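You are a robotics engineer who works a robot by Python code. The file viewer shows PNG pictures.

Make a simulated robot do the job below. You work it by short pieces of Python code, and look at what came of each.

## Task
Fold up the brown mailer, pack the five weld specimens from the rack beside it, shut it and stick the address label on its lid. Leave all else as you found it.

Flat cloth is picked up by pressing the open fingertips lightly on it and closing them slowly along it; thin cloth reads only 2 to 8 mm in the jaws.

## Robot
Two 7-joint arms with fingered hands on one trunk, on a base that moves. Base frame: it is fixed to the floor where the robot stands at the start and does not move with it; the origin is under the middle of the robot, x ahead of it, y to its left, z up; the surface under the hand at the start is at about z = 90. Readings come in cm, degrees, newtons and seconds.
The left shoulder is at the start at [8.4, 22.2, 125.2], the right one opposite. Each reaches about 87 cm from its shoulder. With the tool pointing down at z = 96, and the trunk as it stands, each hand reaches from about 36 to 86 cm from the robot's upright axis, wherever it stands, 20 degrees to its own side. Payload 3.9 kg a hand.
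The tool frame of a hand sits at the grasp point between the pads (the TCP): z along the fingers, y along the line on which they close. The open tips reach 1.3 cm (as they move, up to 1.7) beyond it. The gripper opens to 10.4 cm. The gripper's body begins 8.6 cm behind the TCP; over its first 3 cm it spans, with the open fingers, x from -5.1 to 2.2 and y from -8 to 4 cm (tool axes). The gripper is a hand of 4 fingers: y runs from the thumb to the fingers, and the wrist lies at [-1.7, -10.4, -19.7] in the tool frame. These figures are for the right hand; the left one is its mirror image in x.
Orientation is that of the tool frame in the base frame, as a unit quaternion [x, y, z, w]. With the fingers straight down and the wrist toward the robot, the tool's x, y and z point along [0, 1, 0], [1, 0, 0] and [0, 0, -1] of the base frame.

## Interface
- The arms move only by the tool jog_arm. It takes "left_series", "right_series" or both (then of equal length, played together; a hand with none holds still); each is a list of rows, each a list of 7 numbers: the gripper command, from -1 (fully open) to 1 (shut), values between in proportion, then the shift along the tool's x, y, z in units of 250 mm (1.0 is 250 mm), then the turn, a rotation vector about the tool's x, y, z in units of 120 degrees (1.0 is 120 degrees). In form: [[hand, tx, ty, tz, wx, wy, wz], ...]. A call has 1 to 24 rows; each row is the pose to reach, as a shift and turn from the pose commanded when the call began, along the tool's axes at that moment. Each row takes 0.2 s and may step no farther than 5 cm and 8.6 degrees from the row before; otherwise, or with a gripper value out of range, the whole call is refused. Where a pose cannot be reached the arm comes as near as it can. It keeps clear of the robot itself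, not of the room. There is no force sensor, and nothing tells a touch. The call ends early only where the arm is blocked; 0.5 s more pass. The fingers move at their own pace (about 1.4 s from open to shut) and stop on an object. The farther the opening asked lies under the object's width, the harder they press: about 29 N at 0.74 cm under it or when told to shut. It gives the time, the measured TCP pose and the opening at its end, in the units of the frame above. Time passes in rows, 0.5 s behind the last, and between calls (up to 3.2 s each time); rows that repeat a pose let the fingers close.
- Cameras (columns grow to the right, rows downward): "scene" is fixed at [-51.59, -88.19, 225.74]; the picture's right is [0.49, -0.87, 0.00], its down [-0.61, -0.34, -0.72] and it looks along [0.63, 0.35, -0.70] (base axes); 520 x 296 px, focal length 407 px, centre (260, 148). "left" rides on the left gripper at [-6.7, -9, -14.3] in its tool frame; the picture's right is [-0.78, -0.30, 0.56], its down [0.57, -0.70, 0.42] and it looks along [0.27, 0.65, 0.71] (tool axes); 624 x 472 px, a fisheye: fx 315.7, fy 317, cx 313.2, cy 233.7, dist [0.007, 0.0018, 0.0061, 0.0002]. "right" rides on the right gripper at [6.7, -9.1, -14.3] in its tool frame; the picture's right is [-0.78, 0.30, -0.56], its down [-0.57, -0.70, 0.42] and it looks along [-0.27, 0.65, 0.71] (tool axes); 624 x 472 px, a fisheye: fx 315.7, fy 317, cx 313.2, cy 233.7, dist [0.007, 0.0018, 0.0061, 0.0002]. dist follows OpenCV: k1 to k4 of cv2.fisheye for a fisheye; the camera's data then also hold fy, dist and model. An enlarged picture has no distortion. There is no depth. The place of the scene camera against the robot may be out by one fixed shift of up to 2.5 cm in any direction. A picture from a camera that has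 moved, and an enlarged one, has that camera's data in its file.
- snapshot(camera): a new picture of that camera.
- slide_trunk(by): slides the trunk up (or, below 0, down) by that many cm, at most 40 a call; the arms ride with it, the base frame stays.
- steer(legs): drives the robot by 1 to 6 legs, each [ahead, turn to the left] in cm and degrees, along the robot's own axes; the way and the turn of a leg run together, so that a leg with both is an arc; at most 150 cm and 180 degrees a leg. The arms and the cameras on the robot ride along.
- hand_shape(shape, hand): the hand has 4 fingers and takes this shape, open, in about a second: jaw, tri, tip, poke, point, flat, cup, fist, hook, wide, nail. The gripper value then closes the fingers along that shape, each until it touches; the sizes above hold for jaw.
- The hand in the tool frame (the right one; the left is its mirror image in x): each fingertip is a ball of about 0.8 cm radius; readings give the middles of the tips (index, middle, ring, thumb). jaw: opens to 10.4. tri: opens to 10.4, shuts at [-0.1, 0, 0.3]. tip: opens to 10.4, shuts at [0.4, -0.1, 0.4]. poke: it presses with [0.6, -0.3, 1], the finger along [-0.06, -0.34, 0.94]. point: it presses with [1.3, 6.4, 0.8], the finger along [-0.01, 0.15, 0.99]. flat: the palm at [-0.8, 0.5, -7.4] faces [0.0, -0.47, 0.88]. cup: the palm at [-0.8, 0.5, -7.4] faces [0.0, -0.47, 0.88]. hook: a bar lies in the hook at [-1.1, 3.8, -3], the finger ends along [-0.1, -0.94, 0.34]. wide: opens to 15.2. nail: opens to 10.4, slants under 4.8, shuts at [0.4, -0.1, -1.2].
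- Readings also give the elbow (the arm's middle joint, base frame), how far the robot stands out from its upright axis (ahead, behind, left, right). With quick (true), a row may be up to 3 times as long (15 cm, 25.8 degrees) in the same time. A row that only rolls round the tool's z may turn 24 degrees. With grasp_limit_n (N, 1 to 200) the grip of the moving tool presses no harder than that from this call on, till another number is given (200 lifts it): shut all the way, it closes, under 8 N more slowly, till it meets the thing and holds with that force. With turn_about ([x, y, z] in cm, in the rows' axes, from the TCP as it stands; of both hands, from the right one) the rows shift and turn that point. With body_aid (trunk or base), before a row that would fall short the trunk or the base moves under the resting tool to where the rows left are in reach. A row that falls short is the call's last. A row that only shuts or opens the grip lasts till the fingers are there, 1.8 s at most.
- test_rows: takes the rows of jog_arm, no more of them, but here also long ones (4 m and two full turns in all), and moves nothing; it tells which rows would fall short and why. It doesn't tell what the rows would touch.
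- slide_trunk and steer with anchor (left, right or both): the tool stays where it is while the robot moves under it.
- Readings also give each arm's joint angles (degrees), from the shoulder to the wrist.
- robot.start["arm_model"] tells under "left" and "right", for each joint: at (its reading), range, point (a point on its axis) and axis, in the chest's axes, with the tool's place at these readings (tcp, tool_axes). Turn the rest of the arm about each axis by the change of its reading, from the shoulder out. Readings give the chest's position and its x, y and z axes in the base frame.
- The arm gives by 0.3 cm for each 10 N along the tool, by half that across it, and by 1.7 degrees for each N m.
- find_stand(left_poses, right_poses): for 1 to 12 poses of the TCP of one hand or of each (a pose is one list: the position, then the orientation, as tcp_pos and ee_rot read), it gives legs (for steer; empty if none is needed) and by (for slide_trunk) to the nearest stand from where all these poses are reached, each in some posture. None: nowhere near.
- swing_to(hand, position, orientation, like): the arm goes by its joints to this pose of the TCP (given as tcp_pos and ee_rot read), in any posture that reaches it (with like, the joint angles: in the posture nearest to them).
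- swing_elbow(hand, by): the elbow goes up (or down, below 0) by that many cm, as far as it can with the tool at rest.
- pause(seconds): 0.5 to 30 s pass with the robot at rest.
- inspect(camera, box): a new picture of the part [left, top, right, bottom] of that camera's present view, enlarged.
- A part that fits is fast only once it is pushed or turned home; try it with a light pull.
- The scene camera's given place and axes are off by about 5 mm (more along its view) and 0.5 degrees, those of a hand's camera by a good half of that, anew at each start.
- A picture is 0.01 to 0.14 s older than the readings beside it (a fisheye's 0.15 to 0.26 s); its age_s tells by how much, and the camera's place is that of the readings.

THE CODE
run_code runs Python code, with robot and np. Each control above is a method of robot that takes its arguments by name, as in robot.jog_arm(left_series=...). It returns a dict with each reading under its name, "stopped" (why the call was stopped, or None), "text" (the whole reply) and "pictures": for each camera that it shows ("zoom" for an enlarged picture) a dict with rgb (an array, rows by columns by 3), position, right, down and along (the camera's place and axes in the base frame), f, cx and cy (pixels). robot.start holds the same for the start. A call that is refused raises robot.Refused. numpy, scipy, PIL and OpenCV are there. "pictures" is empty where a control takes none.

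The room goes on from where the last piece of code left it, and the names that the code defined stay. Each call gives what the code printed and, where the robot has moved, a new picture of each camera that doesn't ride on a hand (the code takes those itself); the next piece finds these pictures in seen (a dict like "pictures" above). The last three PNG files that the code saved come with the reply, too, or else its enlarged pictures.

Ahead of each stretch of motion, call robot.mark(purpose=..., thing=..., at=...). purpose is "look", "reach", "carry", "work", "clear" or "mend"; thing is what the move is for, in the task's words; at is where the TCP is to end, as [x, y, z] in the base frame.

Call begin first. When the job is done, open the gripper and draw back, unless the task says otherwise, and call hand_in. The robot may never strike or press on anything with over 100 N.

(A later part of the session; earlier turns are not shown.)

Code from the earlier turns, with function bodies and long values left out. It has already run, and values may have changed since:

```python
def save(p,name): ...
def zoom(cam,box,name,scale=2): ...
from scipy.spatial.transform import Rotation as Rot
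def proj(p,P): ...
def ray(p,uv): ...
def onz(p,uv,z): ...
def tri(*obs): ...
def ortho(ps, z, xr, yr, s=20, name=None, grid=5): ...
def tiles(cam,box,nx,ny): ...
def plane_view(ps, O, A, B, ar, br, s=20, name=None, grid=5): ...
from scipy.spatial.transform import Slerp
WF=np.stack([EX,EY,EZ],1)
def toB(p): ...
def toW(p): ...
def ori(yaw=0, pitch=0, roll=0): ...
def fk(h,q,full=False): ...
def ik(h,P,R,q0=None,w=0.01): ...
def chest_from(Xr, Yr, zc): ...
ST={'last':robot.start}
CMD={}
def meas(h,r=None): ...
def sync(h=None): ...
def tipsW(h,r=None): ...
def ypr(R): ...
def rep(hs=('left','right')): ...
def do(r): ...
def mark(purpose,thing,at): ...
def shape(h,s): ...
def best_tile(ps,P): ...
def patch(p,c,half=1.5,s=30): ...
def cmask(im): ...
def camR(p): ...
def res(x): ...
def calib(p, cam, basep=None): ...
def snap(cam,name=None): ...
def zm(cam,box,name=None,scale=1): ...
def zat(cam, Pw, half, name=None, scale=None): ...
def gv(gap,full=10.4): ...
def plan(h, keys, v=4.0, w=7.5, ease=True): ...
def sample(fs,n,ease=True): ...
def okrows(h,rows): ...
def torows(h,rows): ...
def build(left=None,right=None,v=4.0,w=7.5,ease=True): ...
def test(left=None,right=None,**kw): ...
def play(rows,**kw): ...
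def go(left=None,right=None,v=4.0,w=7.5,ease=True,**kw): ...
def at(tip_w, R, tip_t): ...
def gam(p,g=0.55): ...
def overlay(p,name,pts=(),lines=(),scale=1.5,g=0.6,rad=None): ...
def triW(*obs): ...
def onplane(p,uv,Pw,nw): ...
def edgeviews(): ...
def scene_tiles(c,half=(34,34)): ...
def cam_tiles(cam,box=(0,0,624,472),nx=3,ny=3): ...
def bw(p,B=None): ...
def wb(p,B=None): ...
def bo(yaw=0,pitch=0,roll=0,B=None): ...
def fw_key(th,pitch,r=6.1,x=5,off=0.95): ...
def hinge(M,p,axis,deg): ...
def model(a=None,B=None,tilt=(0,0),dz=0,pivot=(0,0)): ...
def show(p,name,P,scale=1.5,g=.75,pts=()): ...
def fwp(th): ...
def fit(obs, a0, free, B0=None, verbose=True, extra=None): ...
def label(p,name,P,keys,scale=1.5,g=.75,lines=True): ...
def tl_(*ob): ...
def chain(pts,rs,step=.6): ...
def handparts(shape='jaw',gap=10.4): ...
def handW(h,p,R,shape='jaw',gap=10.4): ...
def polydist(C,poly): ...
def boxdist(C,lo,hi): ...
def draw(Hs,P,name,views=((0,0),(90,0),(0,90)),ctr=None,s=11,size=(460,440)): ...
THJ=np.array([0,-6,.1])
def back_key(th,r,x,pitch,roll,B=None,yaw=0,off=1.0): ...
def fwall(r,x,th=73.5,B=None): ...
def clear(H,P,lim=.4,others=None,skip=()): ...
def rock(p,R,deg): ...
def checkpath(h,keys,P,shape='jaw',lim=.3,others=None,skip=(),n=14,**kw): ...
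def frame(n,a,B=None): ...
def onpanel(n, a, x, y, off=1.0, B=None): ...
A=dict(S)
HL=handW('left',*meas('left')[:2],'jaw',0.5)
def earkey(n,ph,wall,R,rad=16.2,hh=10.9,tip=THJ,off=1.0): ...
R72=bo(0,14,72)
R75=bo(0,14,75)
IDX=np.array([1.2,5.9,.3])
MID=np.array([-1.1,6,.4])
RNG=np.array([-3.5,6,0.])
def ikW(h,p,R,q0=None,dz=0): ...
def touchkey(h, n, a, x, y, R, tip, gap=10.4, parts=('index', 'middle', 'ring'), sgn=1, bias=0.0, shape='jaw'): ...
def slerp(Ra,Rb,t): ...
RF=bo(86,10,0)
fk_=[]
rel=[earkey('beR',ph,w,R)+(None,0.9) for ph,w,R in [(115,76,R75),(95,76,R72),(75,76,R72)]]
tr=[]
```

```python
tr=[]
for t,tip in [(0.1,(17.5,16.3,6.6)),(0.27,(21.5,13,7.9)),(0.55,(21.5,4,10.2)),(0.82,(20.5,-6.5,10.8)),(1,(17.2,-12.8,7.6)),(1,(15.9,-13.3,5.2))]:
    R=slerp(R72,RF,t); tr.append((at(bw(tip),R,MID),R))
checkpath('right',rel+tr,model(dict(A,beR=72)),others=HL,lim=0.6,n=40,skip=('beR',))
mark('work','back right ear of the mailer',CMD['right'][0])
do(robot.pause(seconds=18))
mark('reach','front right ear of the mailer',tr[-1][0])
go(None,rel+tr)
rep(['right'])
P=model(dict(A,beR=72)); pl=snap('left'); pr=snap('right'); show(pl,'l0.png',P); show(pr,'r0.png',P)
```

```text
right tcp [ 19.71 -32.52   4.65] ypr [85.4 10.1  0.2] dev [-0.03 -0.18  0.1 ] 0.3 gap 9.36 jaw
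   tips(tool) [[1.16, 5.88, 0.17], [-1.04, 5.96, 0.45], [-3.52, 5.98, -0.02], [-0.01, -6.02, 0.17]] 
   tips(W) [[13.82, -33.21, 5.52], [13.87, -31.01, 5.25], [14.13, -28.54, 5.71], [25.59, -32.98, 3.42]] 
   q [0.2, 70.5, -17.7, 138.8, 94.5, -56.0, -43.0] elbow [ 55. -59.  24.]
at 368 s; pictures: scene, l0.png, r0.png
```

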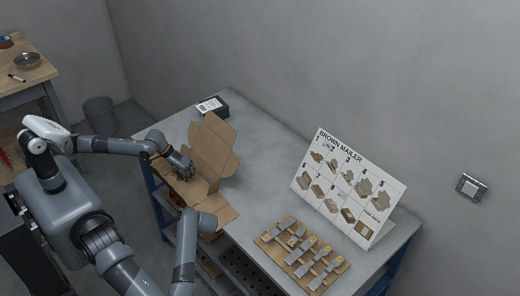

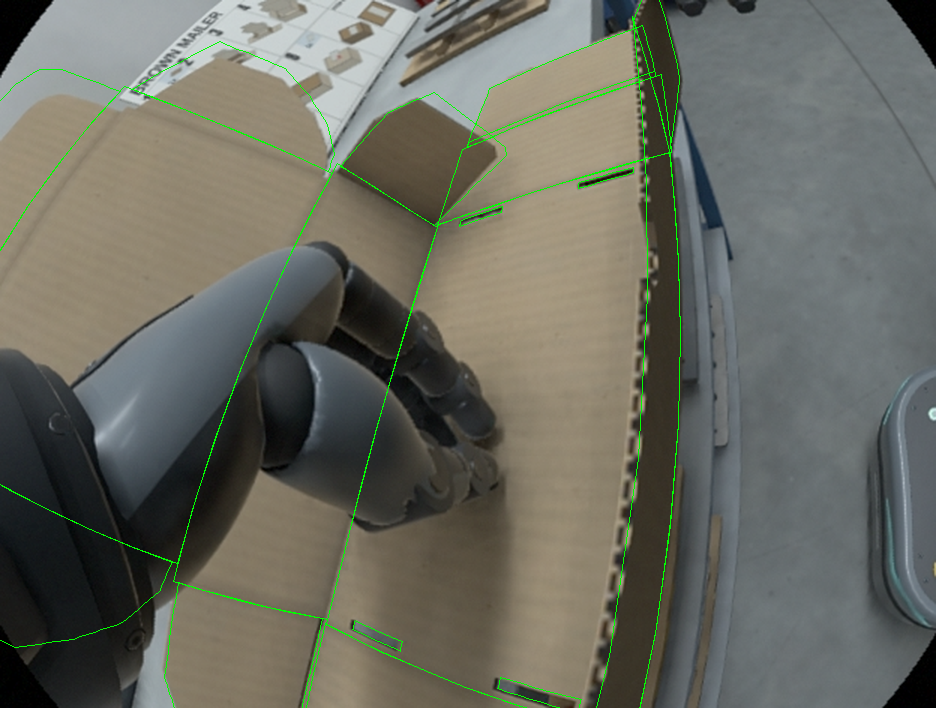

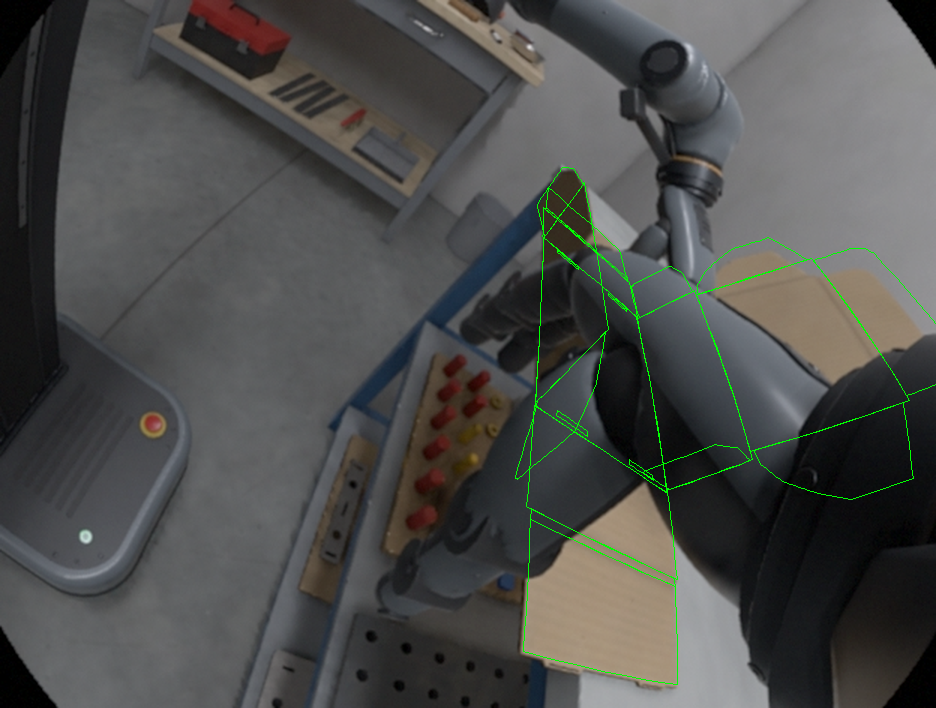

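```python
mark('work','front right ear of the mailer',fk_[-1][0])
go(None,fk_)
rep()
A.update(beR=65,back=73)
P=model(dict(A,feR=135,front=80)); pl=snap('left'); show(pl,'l0.png',P)
z1=zat('left',bw([9.5,-2,4]),12); show(z1,'z1.png',P)
```

```text
left tcp [ -4.43 -16.8    2.03] ypr [-57.5   2.9   1.2] dev [0.07 0.22 1.28] 1.2 gap 0.38 jaw
   tips(tool) [[-0.85, 1.05, 0.39], [1.08, 0.92, 0.35], [3.05, 1.0, 0.02], [0.16, -1.85, 0.41]] 
   tips(W) [[-3.08, -16.94, 1.68], [-4.23, -15.38, 1.75], [-5.23, -13.69, 2.12], [-6.06, -17.64, 1.53]] 
   q [25.8, 54.5, -40.5, 118.6, 59.6, -55.2, -4.0] elbow [-38. -49.  20.]
right tcp [ 13.54 -20.41   5.48] ypr [84.  10.3 -0.2] dev [0.81 0.44 0.16] 1.3 gap 9.36 jaw
   tips(tool) [[1.16, 5.88, 0.17], [-1.04, 5.96, 0.45], [-3.48, 5.05, 0.19], [-0.01, -6.02, 0.17]] 
   tips(W) [[7.64, -20.96, 6.36], [7.74, -18.75, 6.1], [8.93, -16.43, 6.21], [19.4, -21.01, 4.24]] 
   q [27.7, 52.0, -33.5, 117.6, 86.9, -62.9, -36.4] elbow [ 49. -48.  19.]
at 373 s; pictures: scene, l0.png, z1.png
```

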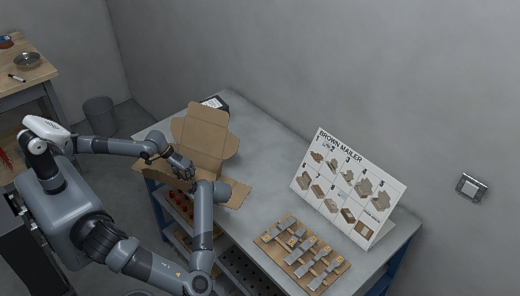

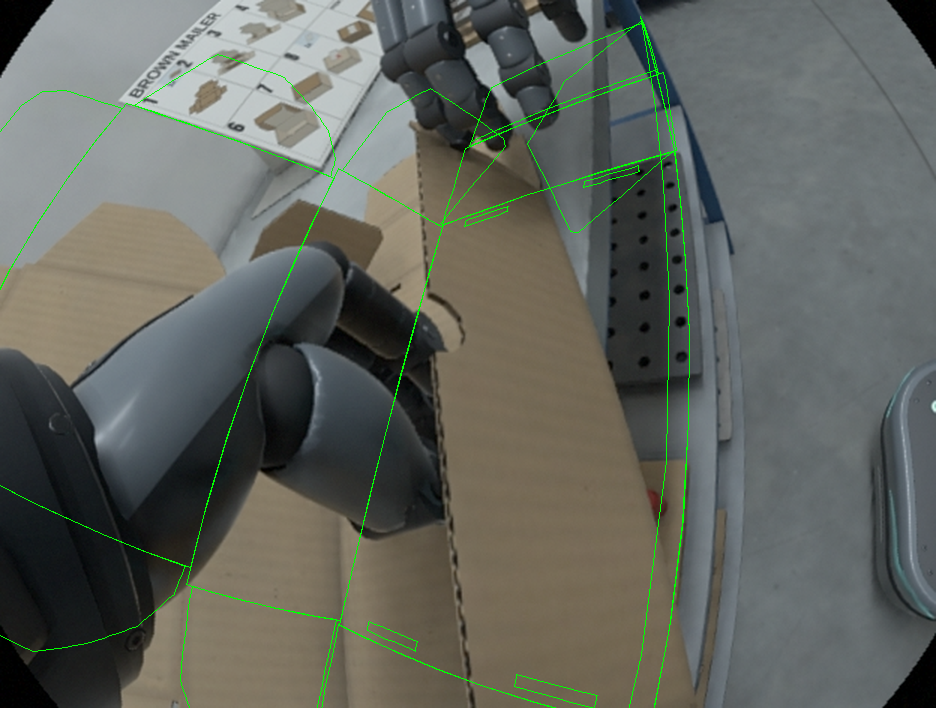

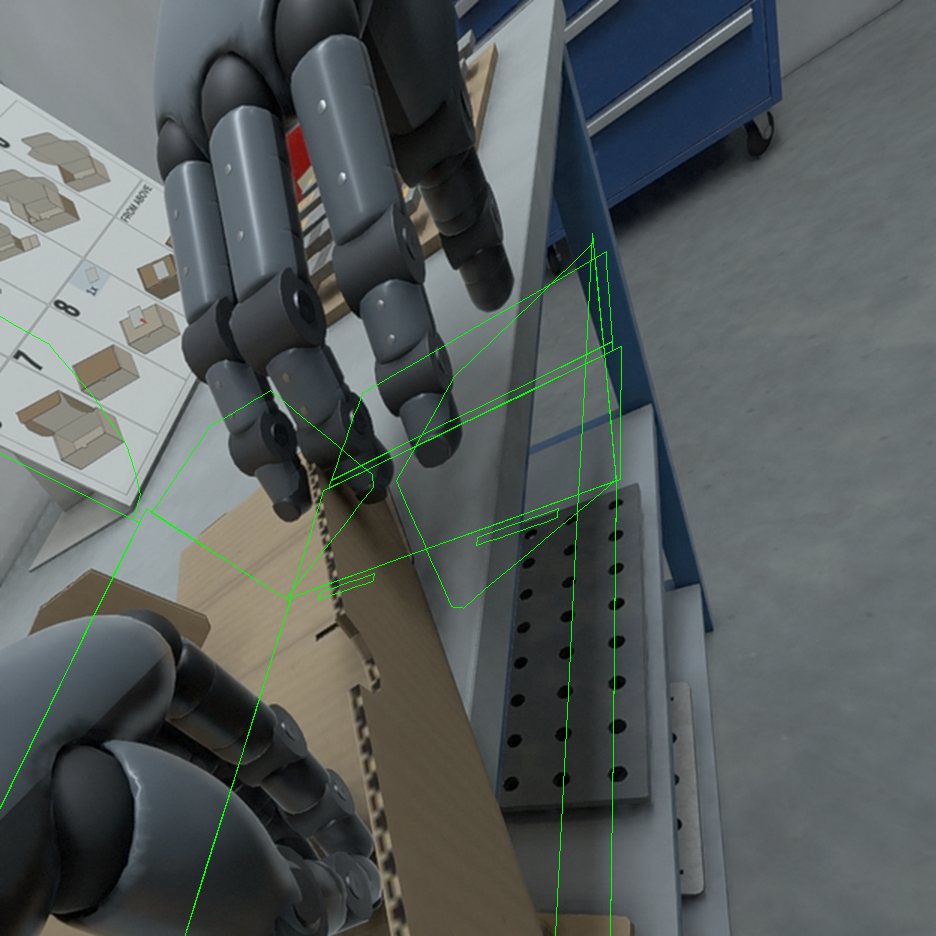

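```python
pz=zat('scene',bw([3,5,4]),26,'s0.png'); pr=snap('right'); overlay(pr,'r0.png',(),[],1.5,.75)
z1=zat('left',[8,-19,5],6,'z1.png')
```

```text
at 378 s; pictures: s0.png, r0.png, z1.png
```

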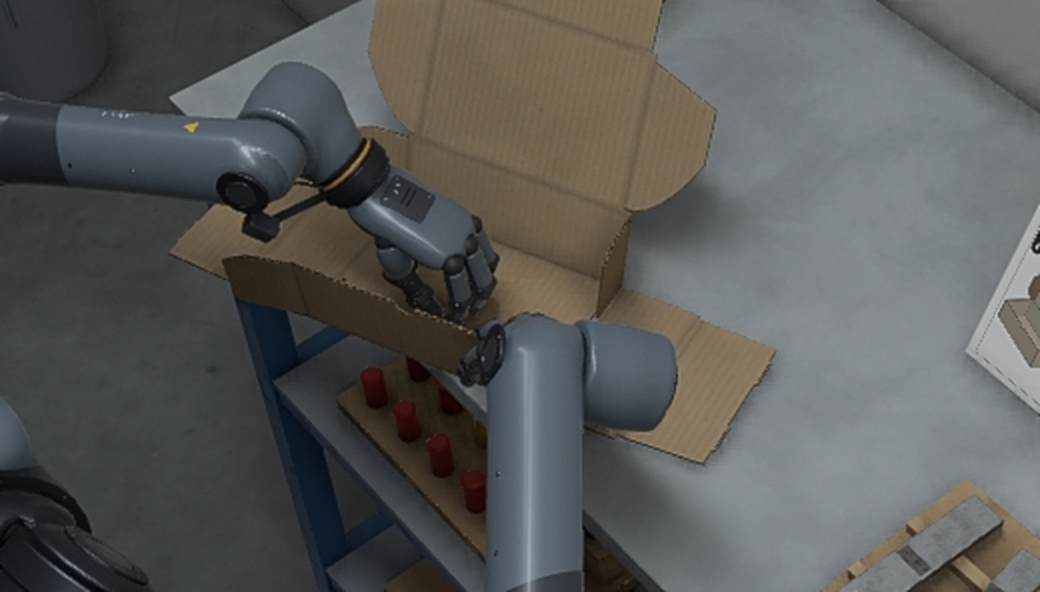

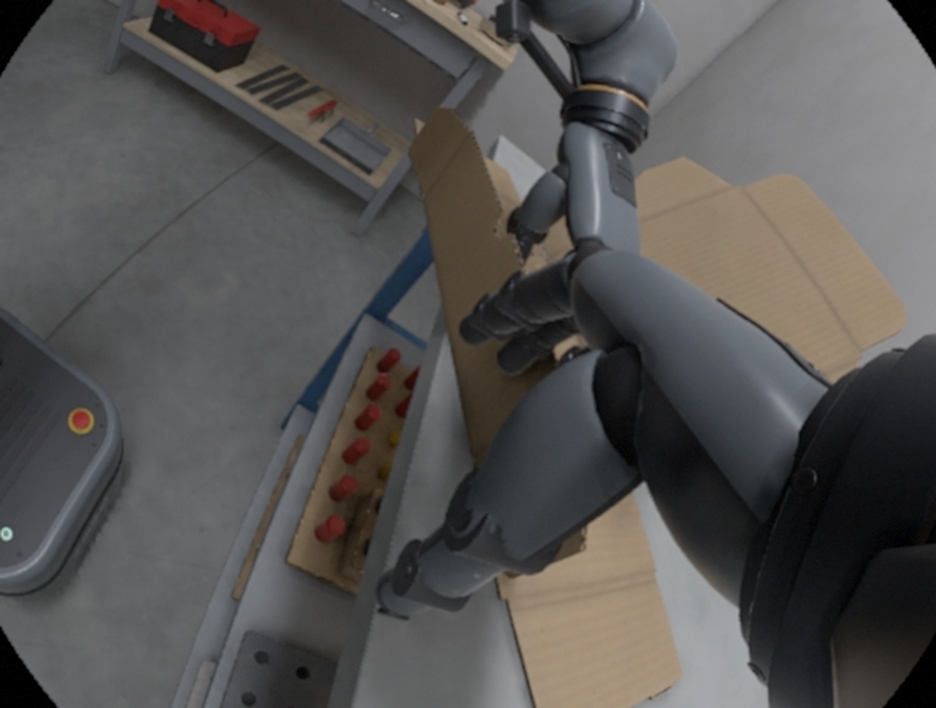

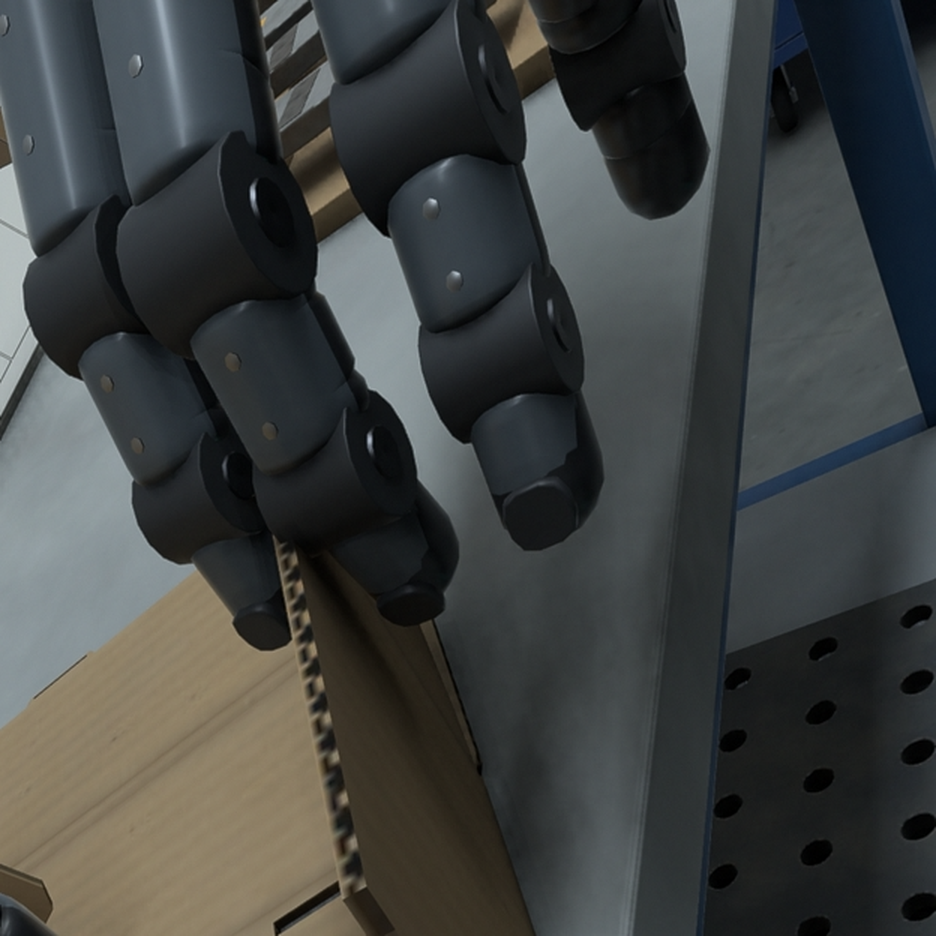

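```python
pl=snap('left')
obs=[(pz,2,'inR',2,(775,351)),(pz,2,'inR',1,(705,463)),(pz,2,'inL',1,(169,251)),(pz,2,'back',2,(630,210)),(pz,2,'dustR',4,(706,165)),(pz,2,'dustR',5,(717,110)),(pz,2,'dustL',4,(369,52)),(pz,2,'feL',3,(224,262)),(pz,2,'front',3,(295,263))]
S,B,P=fit(obs,dict(A,front=105,feR=30),['cx','cy','yaw','back','lid','front','feL'],B0={'c':np.array([-2,-16,0.]),'yaw':22})
show(pz,'s0.png',P,2); show(pl,'l0.png',P); show(pr,'r0.png',P)
```

```text
{'cx': -5.01, 'cy': -14.27, 'yaw': 22.45, 'back': 69.21, 'lid': -9.05, 'front': 86.32, 'feL': -12.67} res [0.25 0.06 0.3  0.33 0.12 0.08 0.14 0.15 0.24]
at 380 s; pictures: s0.png, l0.png, r0.png
```

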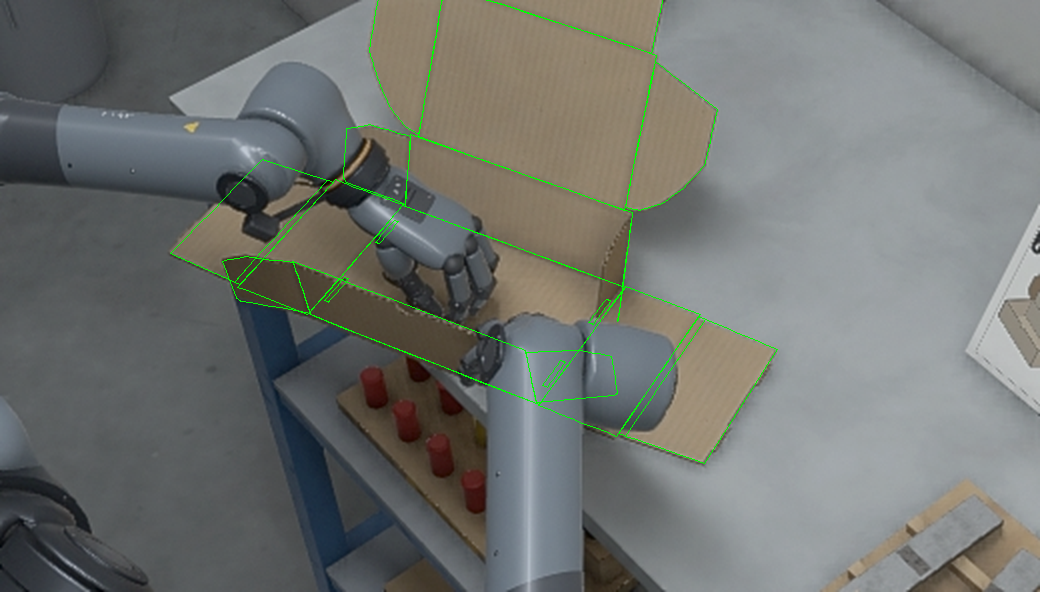

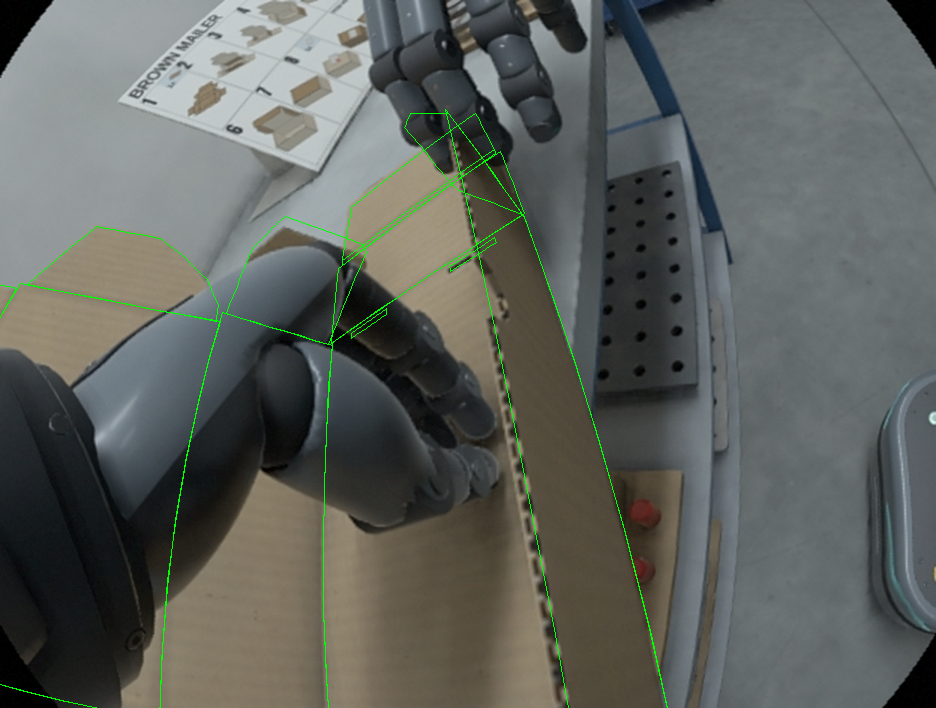

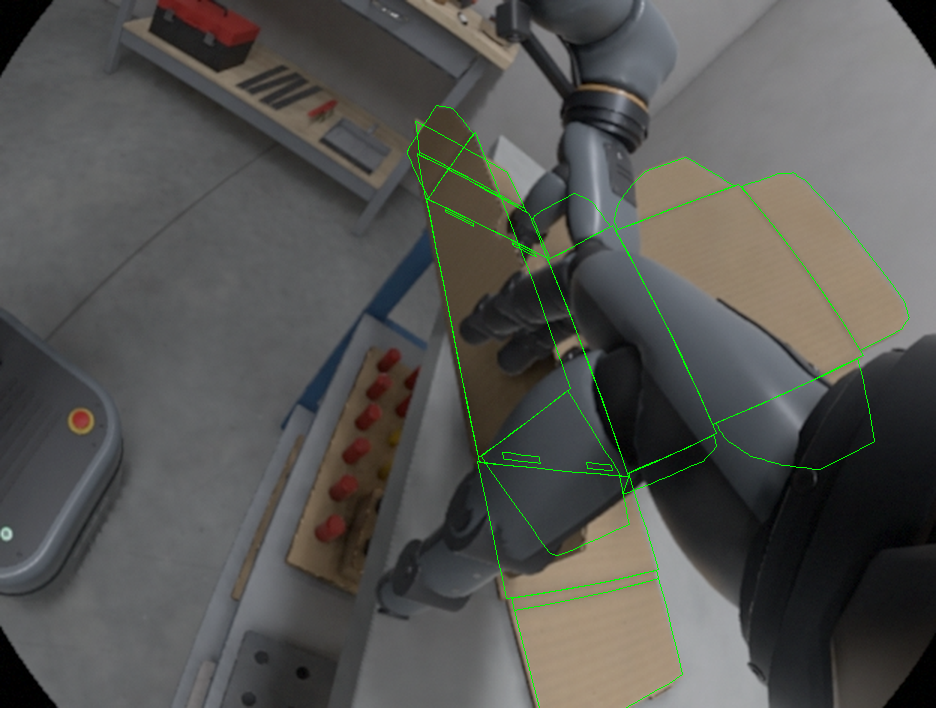

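```python
do(robot.pause(seconds=0.5)); rep()
BX=B; A.update(back=S['back'],lid=S['lid'],front=S['front'],feL=S['feL'],feR=15)
print([np.round(wb(t),1) for t in tipsW('right')],[np.round(wb(t),1) for t in tipsW('left')])
z2=zat('right',bw([16,-6,2]),7); show(z2,'z2.png',model(A))
z1=zat('left',bw([11,5,4]),8); show(z1,'z1.png',model(A))
```

```text
left tcp [ -4.09 -16.98   1.62] ypr [-57.5   3.5   0.4] dev [0.42 0.04 0.87] 0.7 gap 0.52 jaw
   tips(tool) [[-0.85, 1.05, 0.39], [1.08, 0.92, 0.35], [3.05, 1.0, 0.02], [-0.02, -1.01, 0.22]] 
   tips(W) [[-2.73, -17.12, 1.29], [-3.88, -15.56, 1.33], [-4.88, -13.87, 1.68], [-4.92, -17.53, 1.34]] 
   q [25.3, 54.1, -40.8, 118.6, 59.6, -54.4, -3.8] elbow [-38. -49.  19.]
right tcp [ 12.87 -20.76   5.43] ypr [85.4 10.3  0.1] dev [0.14 0.08 0.11] 0.4 gap 9.27 jaw
   tips(tool) [[1.16, 5.88, 0.17], [-1.11, 5.9, 0.3], [-3.49, 5.98, 0.02], [-0.01, -6.02, 0.17]] 
   tips(W) [[6.98, -21.46, 6.31], [7.12, -19.19, 6.19], [7.28, -16.81, 6.47], [18.75, -21.23, 4.19]] 
   q [28.3, 51.4, -34.1, 117.4, 87.4, -63.4, -37.0] elbow [ 49. -47.  19.]
[array([  8.3, -11.2,   6.3]), array([ 9.3, -9.2,  6.2]), array([10.4, -7. ,  6.5]), array([ 19.3, -15.5,   4.2])] [array([ 1. , -3.5,  1.3]), array([ 0.6, -1.6,  1.3]), array([0.3, 0.3, 1.7]), array([-1.2, -3.1,  1.3])]
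at 385 s; pictures: scene, z2.png, z1.png
```

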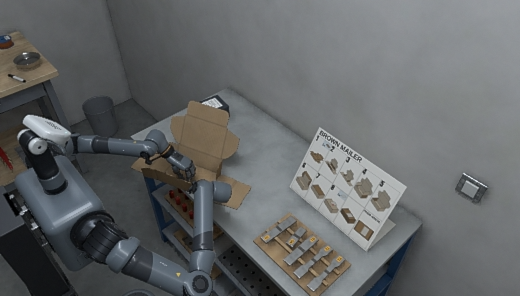

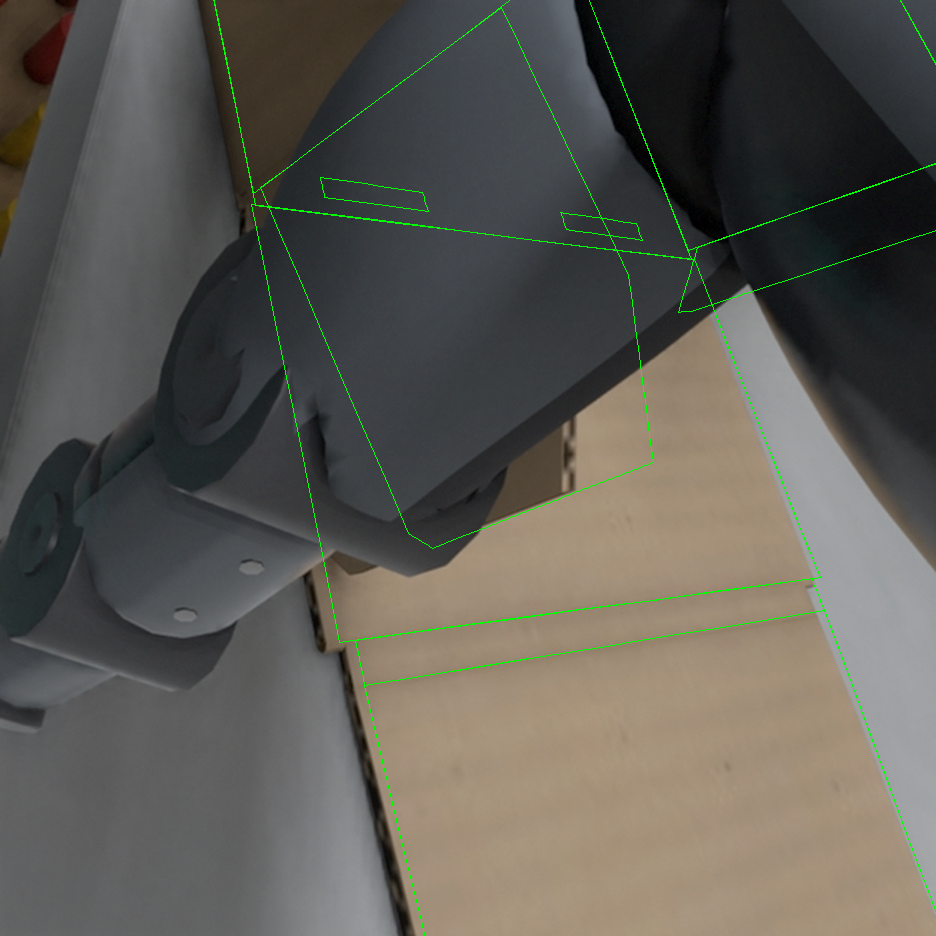

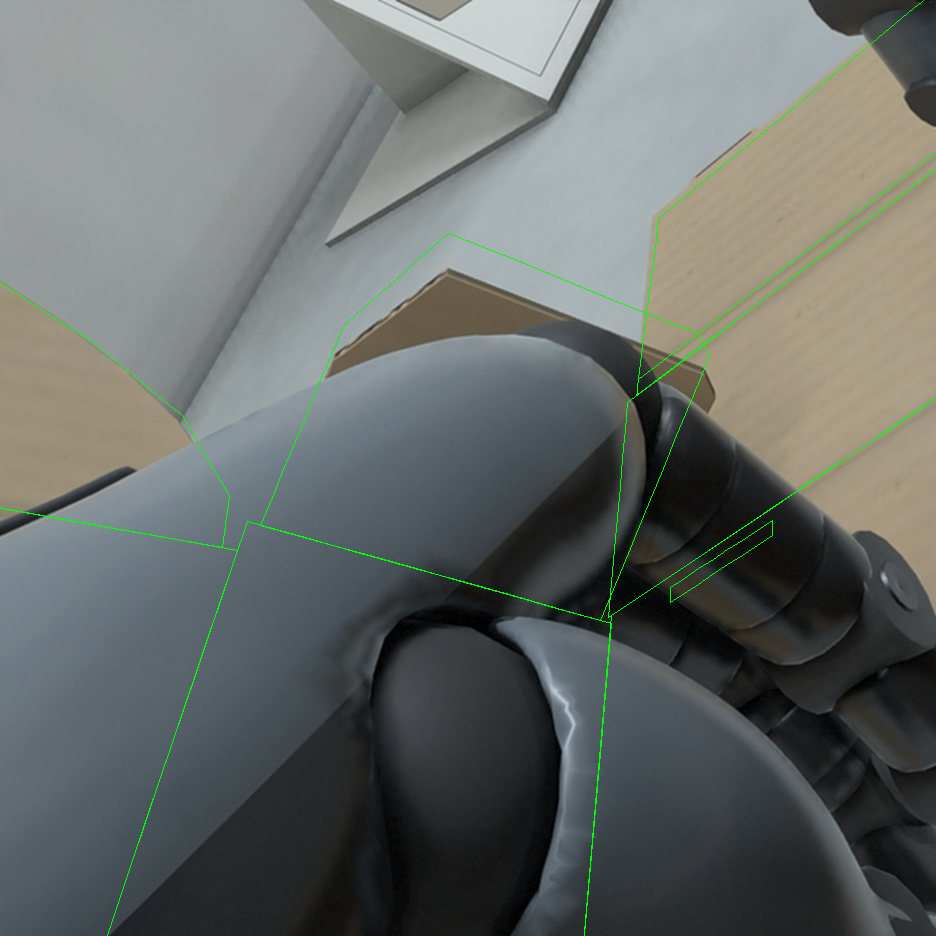

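```python
A.update(beR=73,feR=4,front=85)
HL=handW('left',*meas('left')[:2],'jaw',0.5)
RF=bo(66,1,0)
p0,R0c=CMD['right']
ex=[(p0+[0,0,2.7],R0c),(at(bw([14.5,-10.3,9.0]),slerp(R0c,RF,.6),RNG),slerp(R0c,RF,.6)),(at(bw([16.8,-10.6,6]),RF,RNG),RF),(at(bw([17.0,-10.2,2.6]),RF,RNG),RF)]
checkpath('right',ex,model(A),others=HL,lim=0.5,n=30)
fk_=[]
for ph,w,rad,tip,hh in [(5,86,17.1,RNG,2.2),(25,89,17.1,RNG,2.2),(48,89,17.2,RNG,2.3),(70,88,15.6,MID,2.3),(92,86,15.4,IDX,2.3),(114,83,16.0,IDX,2.3),(136,80,16.4,IDX,2.3)]:
    a=dict(A,feR=ph,front=w); p=touchkey('right','feR',a,rad,-7.45-hh,RF,tip); fk_.append((p,RF,None,1.8))
    q,e,m=ikW('right',p,RF)
    print(ph,[np.round(wb(p+RF@t),1) for t in (IDX,RNG,THJ)],np.round(q),round(m),clear(handW('right',p,RF),model(a),0.8,HL))
print('ear to left hand:',clear(HL,model(dict(A,feR=136,front=82)),2.5,skip=('base','table')))
test(None,ex+fk_)
```

```text
right t=0.00 [ 13.9 -12.9   5.3] middle-front -0.1; ring-front -0.0
  right t=0.03 [ 13.9 -12.9   6. ] middle-front 0.0; ring-front 0.1
  right t=0.07 [ 13.9 -12.9   6.7] middle-front 0.1; ring-front 0.2
  right t=0.10 [ 13.9 -12.9   7.3] middle-front 0.2; ring-front 0.4
  right t=0.14 [ 13.9 -12.9   7.8] middle-front 0.4
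5 [array([ 15.4, -12.6,   2. ]), array([17.2, -8.3,  2.3]), array([ 26.7, -16.4,   2. ])] [ 37.  61. -44. 111.  95. -63. -46.] 33 ring-feR 0.0
25 [array([ 15.2, -10.5,   2.1]), array([17. , -6.1,  2.4]), array([ 26.6, -14.2,   2.1])] [ 40.  58. -46. 106.  95. -63. -46.] 38 ring-feR 0.0
48 [array([14.4, -8.4,  2.2]), array([16.2, -4.1,  2.5]), array([ 25.7, -12.2,   2.2])] [ 44.  55. -48. 103.  95. -63. -46.] 41 middle-feR 0.3; ring-feR 0.0
70 [array([13.7, -6.5,  2.7]), array([15.5, -2.1,  3. ]), array([ 25. , -10.2,   2.7])] [ 47.  52. -50.  99.  95. -64. -46.] 45 index-feR 0.7; middle-feR 0.0; ring-feR 0.7
92 [array([12.4, -3.8,  2.7]), array([14.2,  0.5,  3. ]), array([23.7, -7.5,  2.7])] [ 51.  47. -52.  93.  94. -64. -46.] 51 index-feR 0.0; middle-feR 0.3; ring-beR 0.2
114 [array([10.7, -3.4,  3. ]), array([12.5,  1. ,  3.3]), array([22. , -7.1,  3. ])] [ 52.  46. -53.  94.  93. -63. -43.] 50 index-feR 0.0; ring-beR 0.4
136 [array([ 8.8, -3.9,  3.1]), array([10.6,  0.4,  3.4]), array([20.1, -7.7,  3.1])] [ 52.  46. -54.  97.  92. -62. -40.] 47 index-feR 0.0
ear to left hand: 
14 rows: every row is in reach
right fingertips at the last pose, as now bent (base frame): [[35.8, -10.7, 93.3], [38.0, -11.4, 93.1], [40.3, -12.2, 93.5], [32.9, -22.3, 93.2]]
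at 388 s; pictures: scene
```

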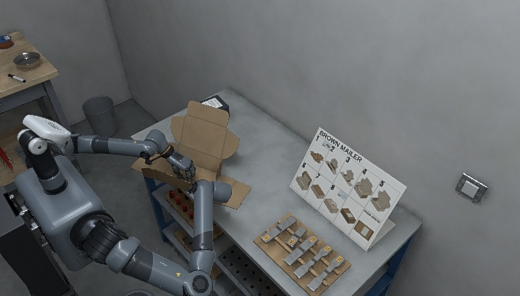

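```python
mark('mend','front right ear of the mailer',ex[-1][0])
go(None,ex)
mark('work','front right ear of the mailer',fk_[2][0])
go(None,fk_[:3])
rep()
P=model(dict(A,feR=48,front=89)); pl=snap('left'); show(pl,'l0.png',P); pr=snap('right'); show(pr,'r0.png',P)
```

```text
left tcp [ -4.18 -16.91   1.61] ypr [-57.5   3.4   0.3] dev [0.33 0.12 0.86] 0.5 gap 0.79 jaw
   tips(tool) [[-0.85, 1.05, 0.39], [1.08, 0.92, 0.35], [3.05, 1.0, 0.02], [-0.06, -0.99, 0.21]] 
   tips(W) [[-2.82, -17.05, 1.28], [-3.97, -15.49, 1.32], [-4.97, -13.8, 1.66], [-4.97, -17.48, 1.34]] 
   q [25.3, 54.1, -40.8, 118.5, 59.5, -54.4, -3.9] elbow [-38. -49.  19.]
right tcp [ 17.39 -15.39   2.57] ypr [88.5  1.2  0.2] dev [-0.01  0.13  0.15] 0.3 gap 9.35 jaw
   tips(tool) [[1.16, 5.88, 0.17], [-1.17, 5.97, 0.38], [-3.46, 5.95, 0.17], [-0.01, -6.02, 0.17]] 
   tips(W) [[11.48, -16.4, 2.53], [11.44, -14.07, 2.31], [11.52, -11.78, 2.52], [23.4, -15.54, 2.27]] 
   q [36.6, 48.0, -37.5, 101.8, 87.7, -71.9, -46.2] elbow [ 46. -44.  21.]
at 393 s; pictures: scene, l0.png, r0.png
```

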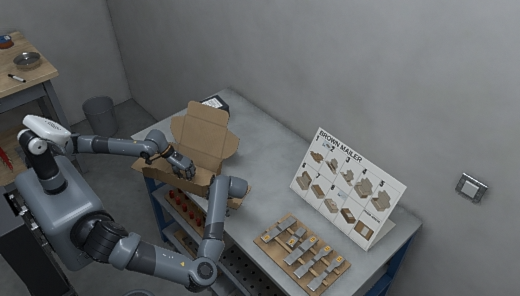

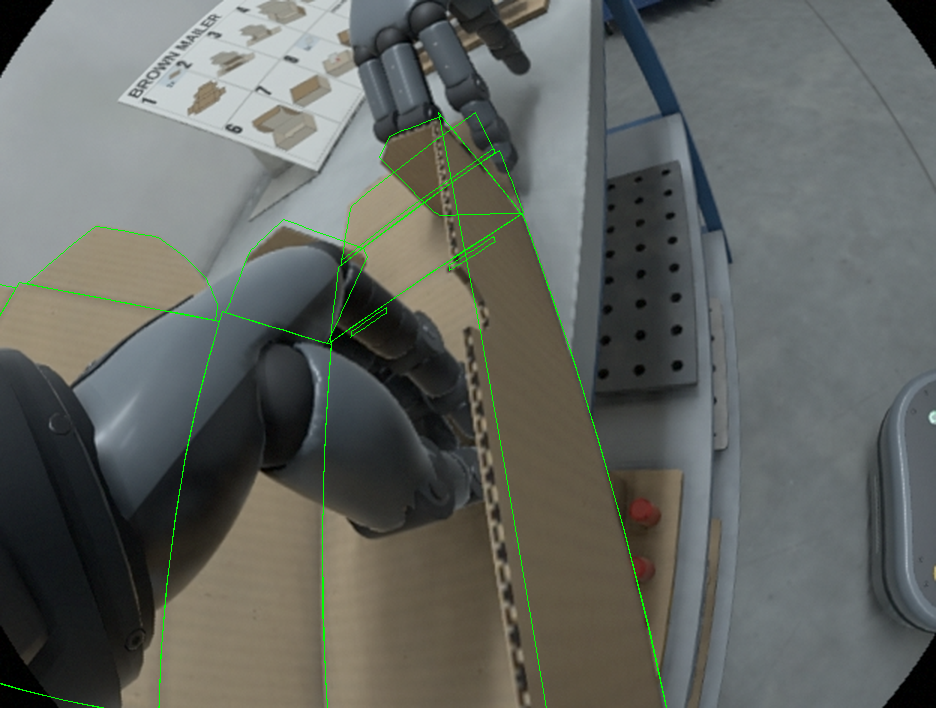

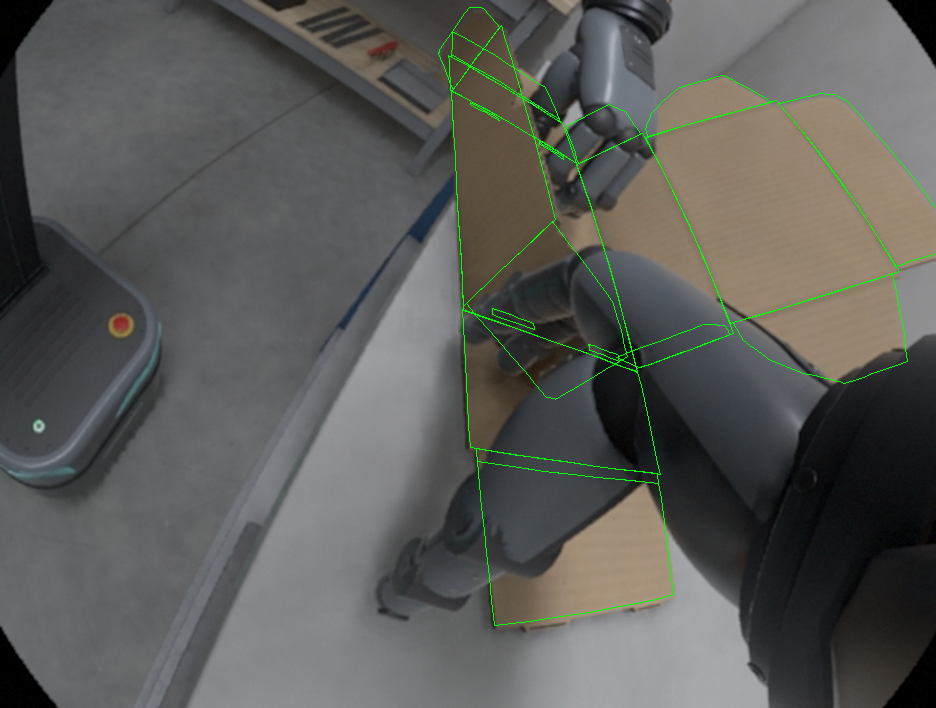

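```python
a=dict(A,feR=92,front=87); fk_[4]=(touchkey('right','feR',a,15.1,-9.8,RF,IDX),RF,None,1.8)
go(None,fk_[3:])
rep()
P=model(dict(A,feR=136,front=80)); pl=snap('left'); show(pl,'l0.png',P); z1=zat('left',bw([9.5,-4,4]),8); show(z1,'z1.png',P); pr=snap('right'); show(pr,'r0.png',P)
```

```text
left tcp [ -4.11 -16.91   1.62] ypr [-57.5   3.4   0.3] dev [0.39 0.12 0.87] 0.5 gap 0.47 jaw
   tips(tool) [[-0.85, 1.05, 0.39], [1.08, 0.92, 0.35], [3.05, 1.0, 0.02], [0.03, -1.03, 0.34]] 
   tips(W) [[-2.75, -17.05, 1.29], [-3.9, -15.49, 1.33], [-4.91, -13.8, 1.67], [-4.98, -17.42, 1.22]] 
   q [25.4, 54.1, -40.7, 118.7, 59.7, -54.6, -3.8] elbow [-38. -49.  19.]
right tcp [ 10.5  -13.46   3.41] ypr [88.4  1.3 -0. ] dev [-0.03  0.03  0.08] 0.3 gap 9.36 jaw
   tips(tool) [[1.16, 5.88, 0.17], [-1.17, 5.97, 0.38], [-3.57, 6.02, 0.06], [-0.01, -6.02, 0.17]] 
   tips(W) [[4.59, -14.45, 3.37], [4.56, -12.12, 3.16], [4.58, -9.72, 3.48], [16.52, -13.61, 3.11]] 
   q [44.5, 40.0, -43.1, 96.4, 84.0, -70.5, -40.5] elbow [ 43. -40.  21.]
at 400 s; pictures: scene, l0.png, z1.png, r0.png
```

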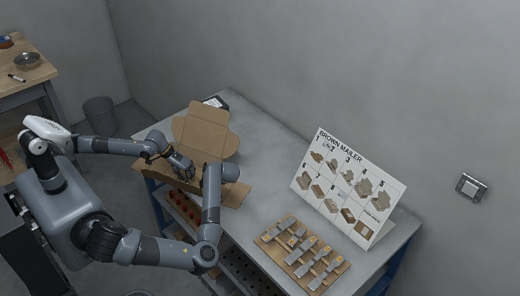

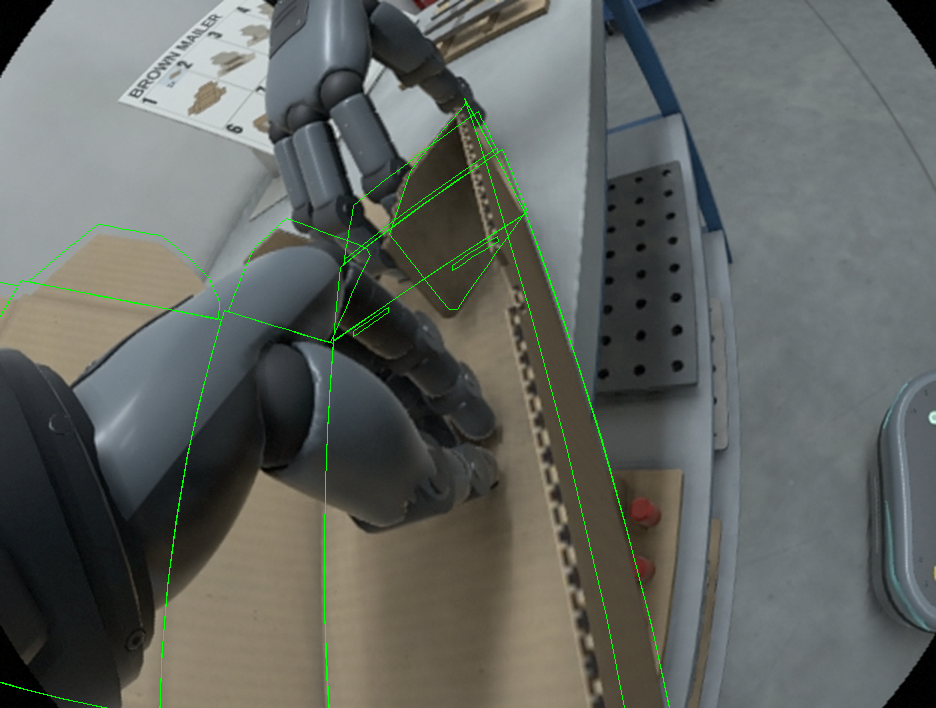

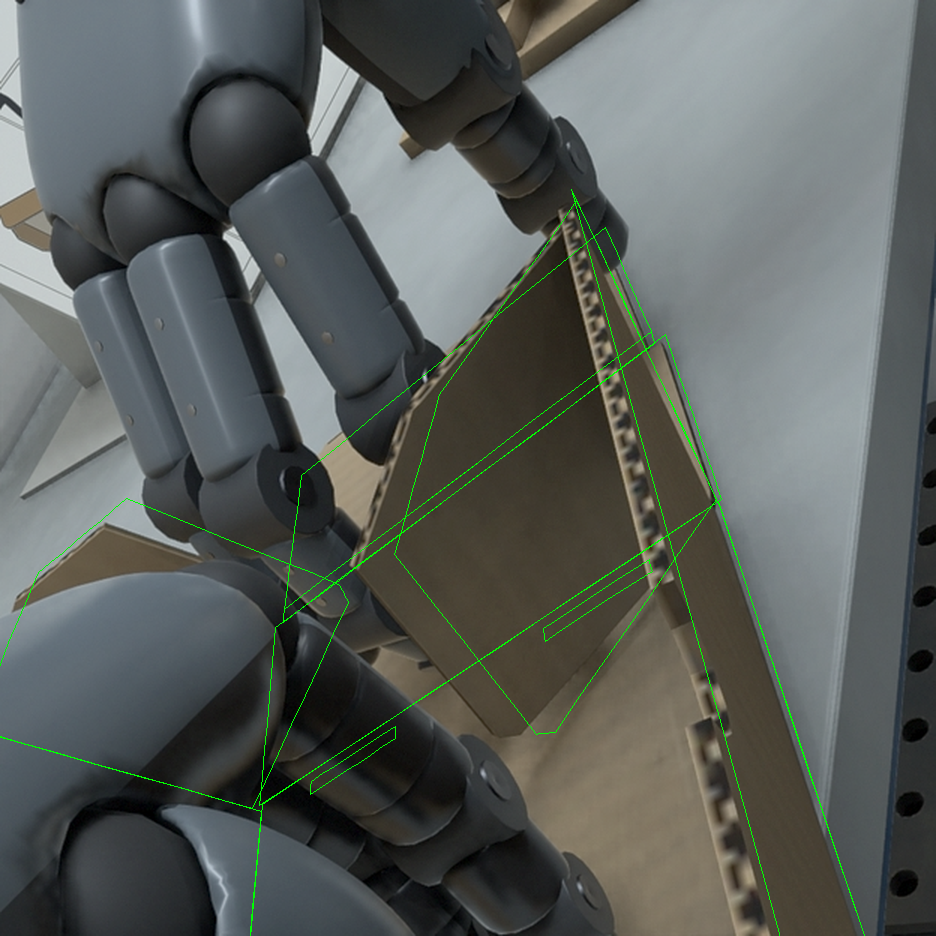

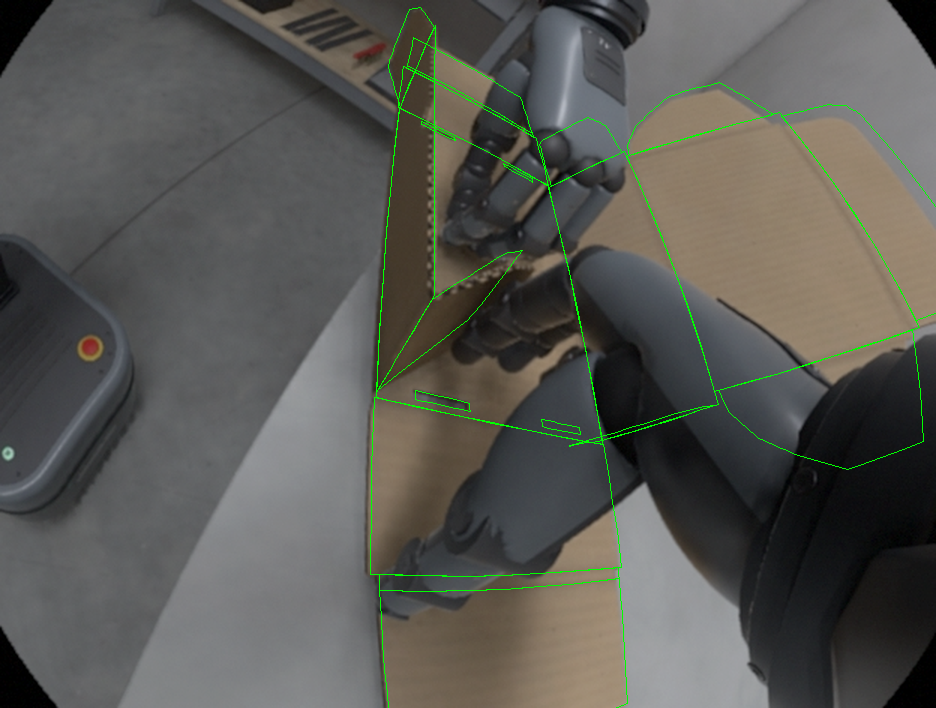

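```python
def bd(v): return Rot.from_euler('z',BX['yaw'],degrees=True).as_matrix()@np.array(v,float)
k=[(CMD['right'][0]+bd([-.45,-.5,0]),RF,None,0.5)]
mark('work','front right ear of the mailer',k[0][0]); go(None,k); do(robot.pause(seconds=16)); rep(['right'])
pl=snap('left'); P=model(dict(A,feR=136,front=80)); z1=zat('left',bw([9.5,-4,4]),8); show(z1,'z1.png',P)
pz=zat('scene',bw([-6,8,8]),22,'s0.png'); show(pz,'s1.png',P,2)
MX=np.array([-1,1,1]); IDXL,MIDL_,RNGL=IDX*MX,MID*MX,RNG*MX
for yaw in (-80,-95):
    R=bo(yaw,1,0); print(yaw)
    for t in [(-17,-10.5,2.3),(-9,0,3),(-17,16,2.3),(-9,5,3)]:
        q,e,m=ikW('left',at(bw(t),R,RNGL),R); print(t,np.round(q),round(e,2),round(m))
```

```text
right tcp [ 10.25 -14.     3.44] ypr [88.4  1.3 -0. ] dev [-0.06  0.13  0.11] 0.3 gap 9.34 jaw
   tips(tool) [[1.12, 4.73, 0.57], [-1.17, 5.97, 0.38], [-3.57, 6.02, 0.06], [-0.01, -6.02, 0.17]] 
   tips(W) [[5.48, -14.98, 2.98], [4.31, -12.66, 3.19], [4.33, -10.26, 3.51], [16.27, -14.15, 3.14]] 
   q [43.9, 40.3, -43.2, 98.0, 83.5, -70.2, -39.5] elbow [ 43. -40.  21.]
-80
(-17, -10.5, 2.3) [-66.  96.  31. 144.  91. -25. -28.] 0.52 0
(-9, 0, 3) [ -2.  61. -11. 130.  72. -63. -21.] 0.0 14
(-17, 16, 2.3) [ 21.  66. -19.  92.  95. -65. -47.] 0.0 50
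(-9, 5, 3) [  9.  68. -19. 120.  81. -57. -24.] 0.0 24
-95
(-17, -10.5, 2.3) [-33.  67.  13. 139.  92. -63. -48.] 0.01 5
(-9, 0, 3) [  7.  71. -17. 122.  92. -62. -40.] 0.0 22
(-17, 16, 2.3) [ 32.  65. -28.  78. 105. -74. -67.] 0.0 41
(-9, 5, 3) [ 18.  69. -23. 111.  96. -63. -45.] 0.0 33
at 421 s; pictures: scene, z1.png, s0.png, s1.png
```

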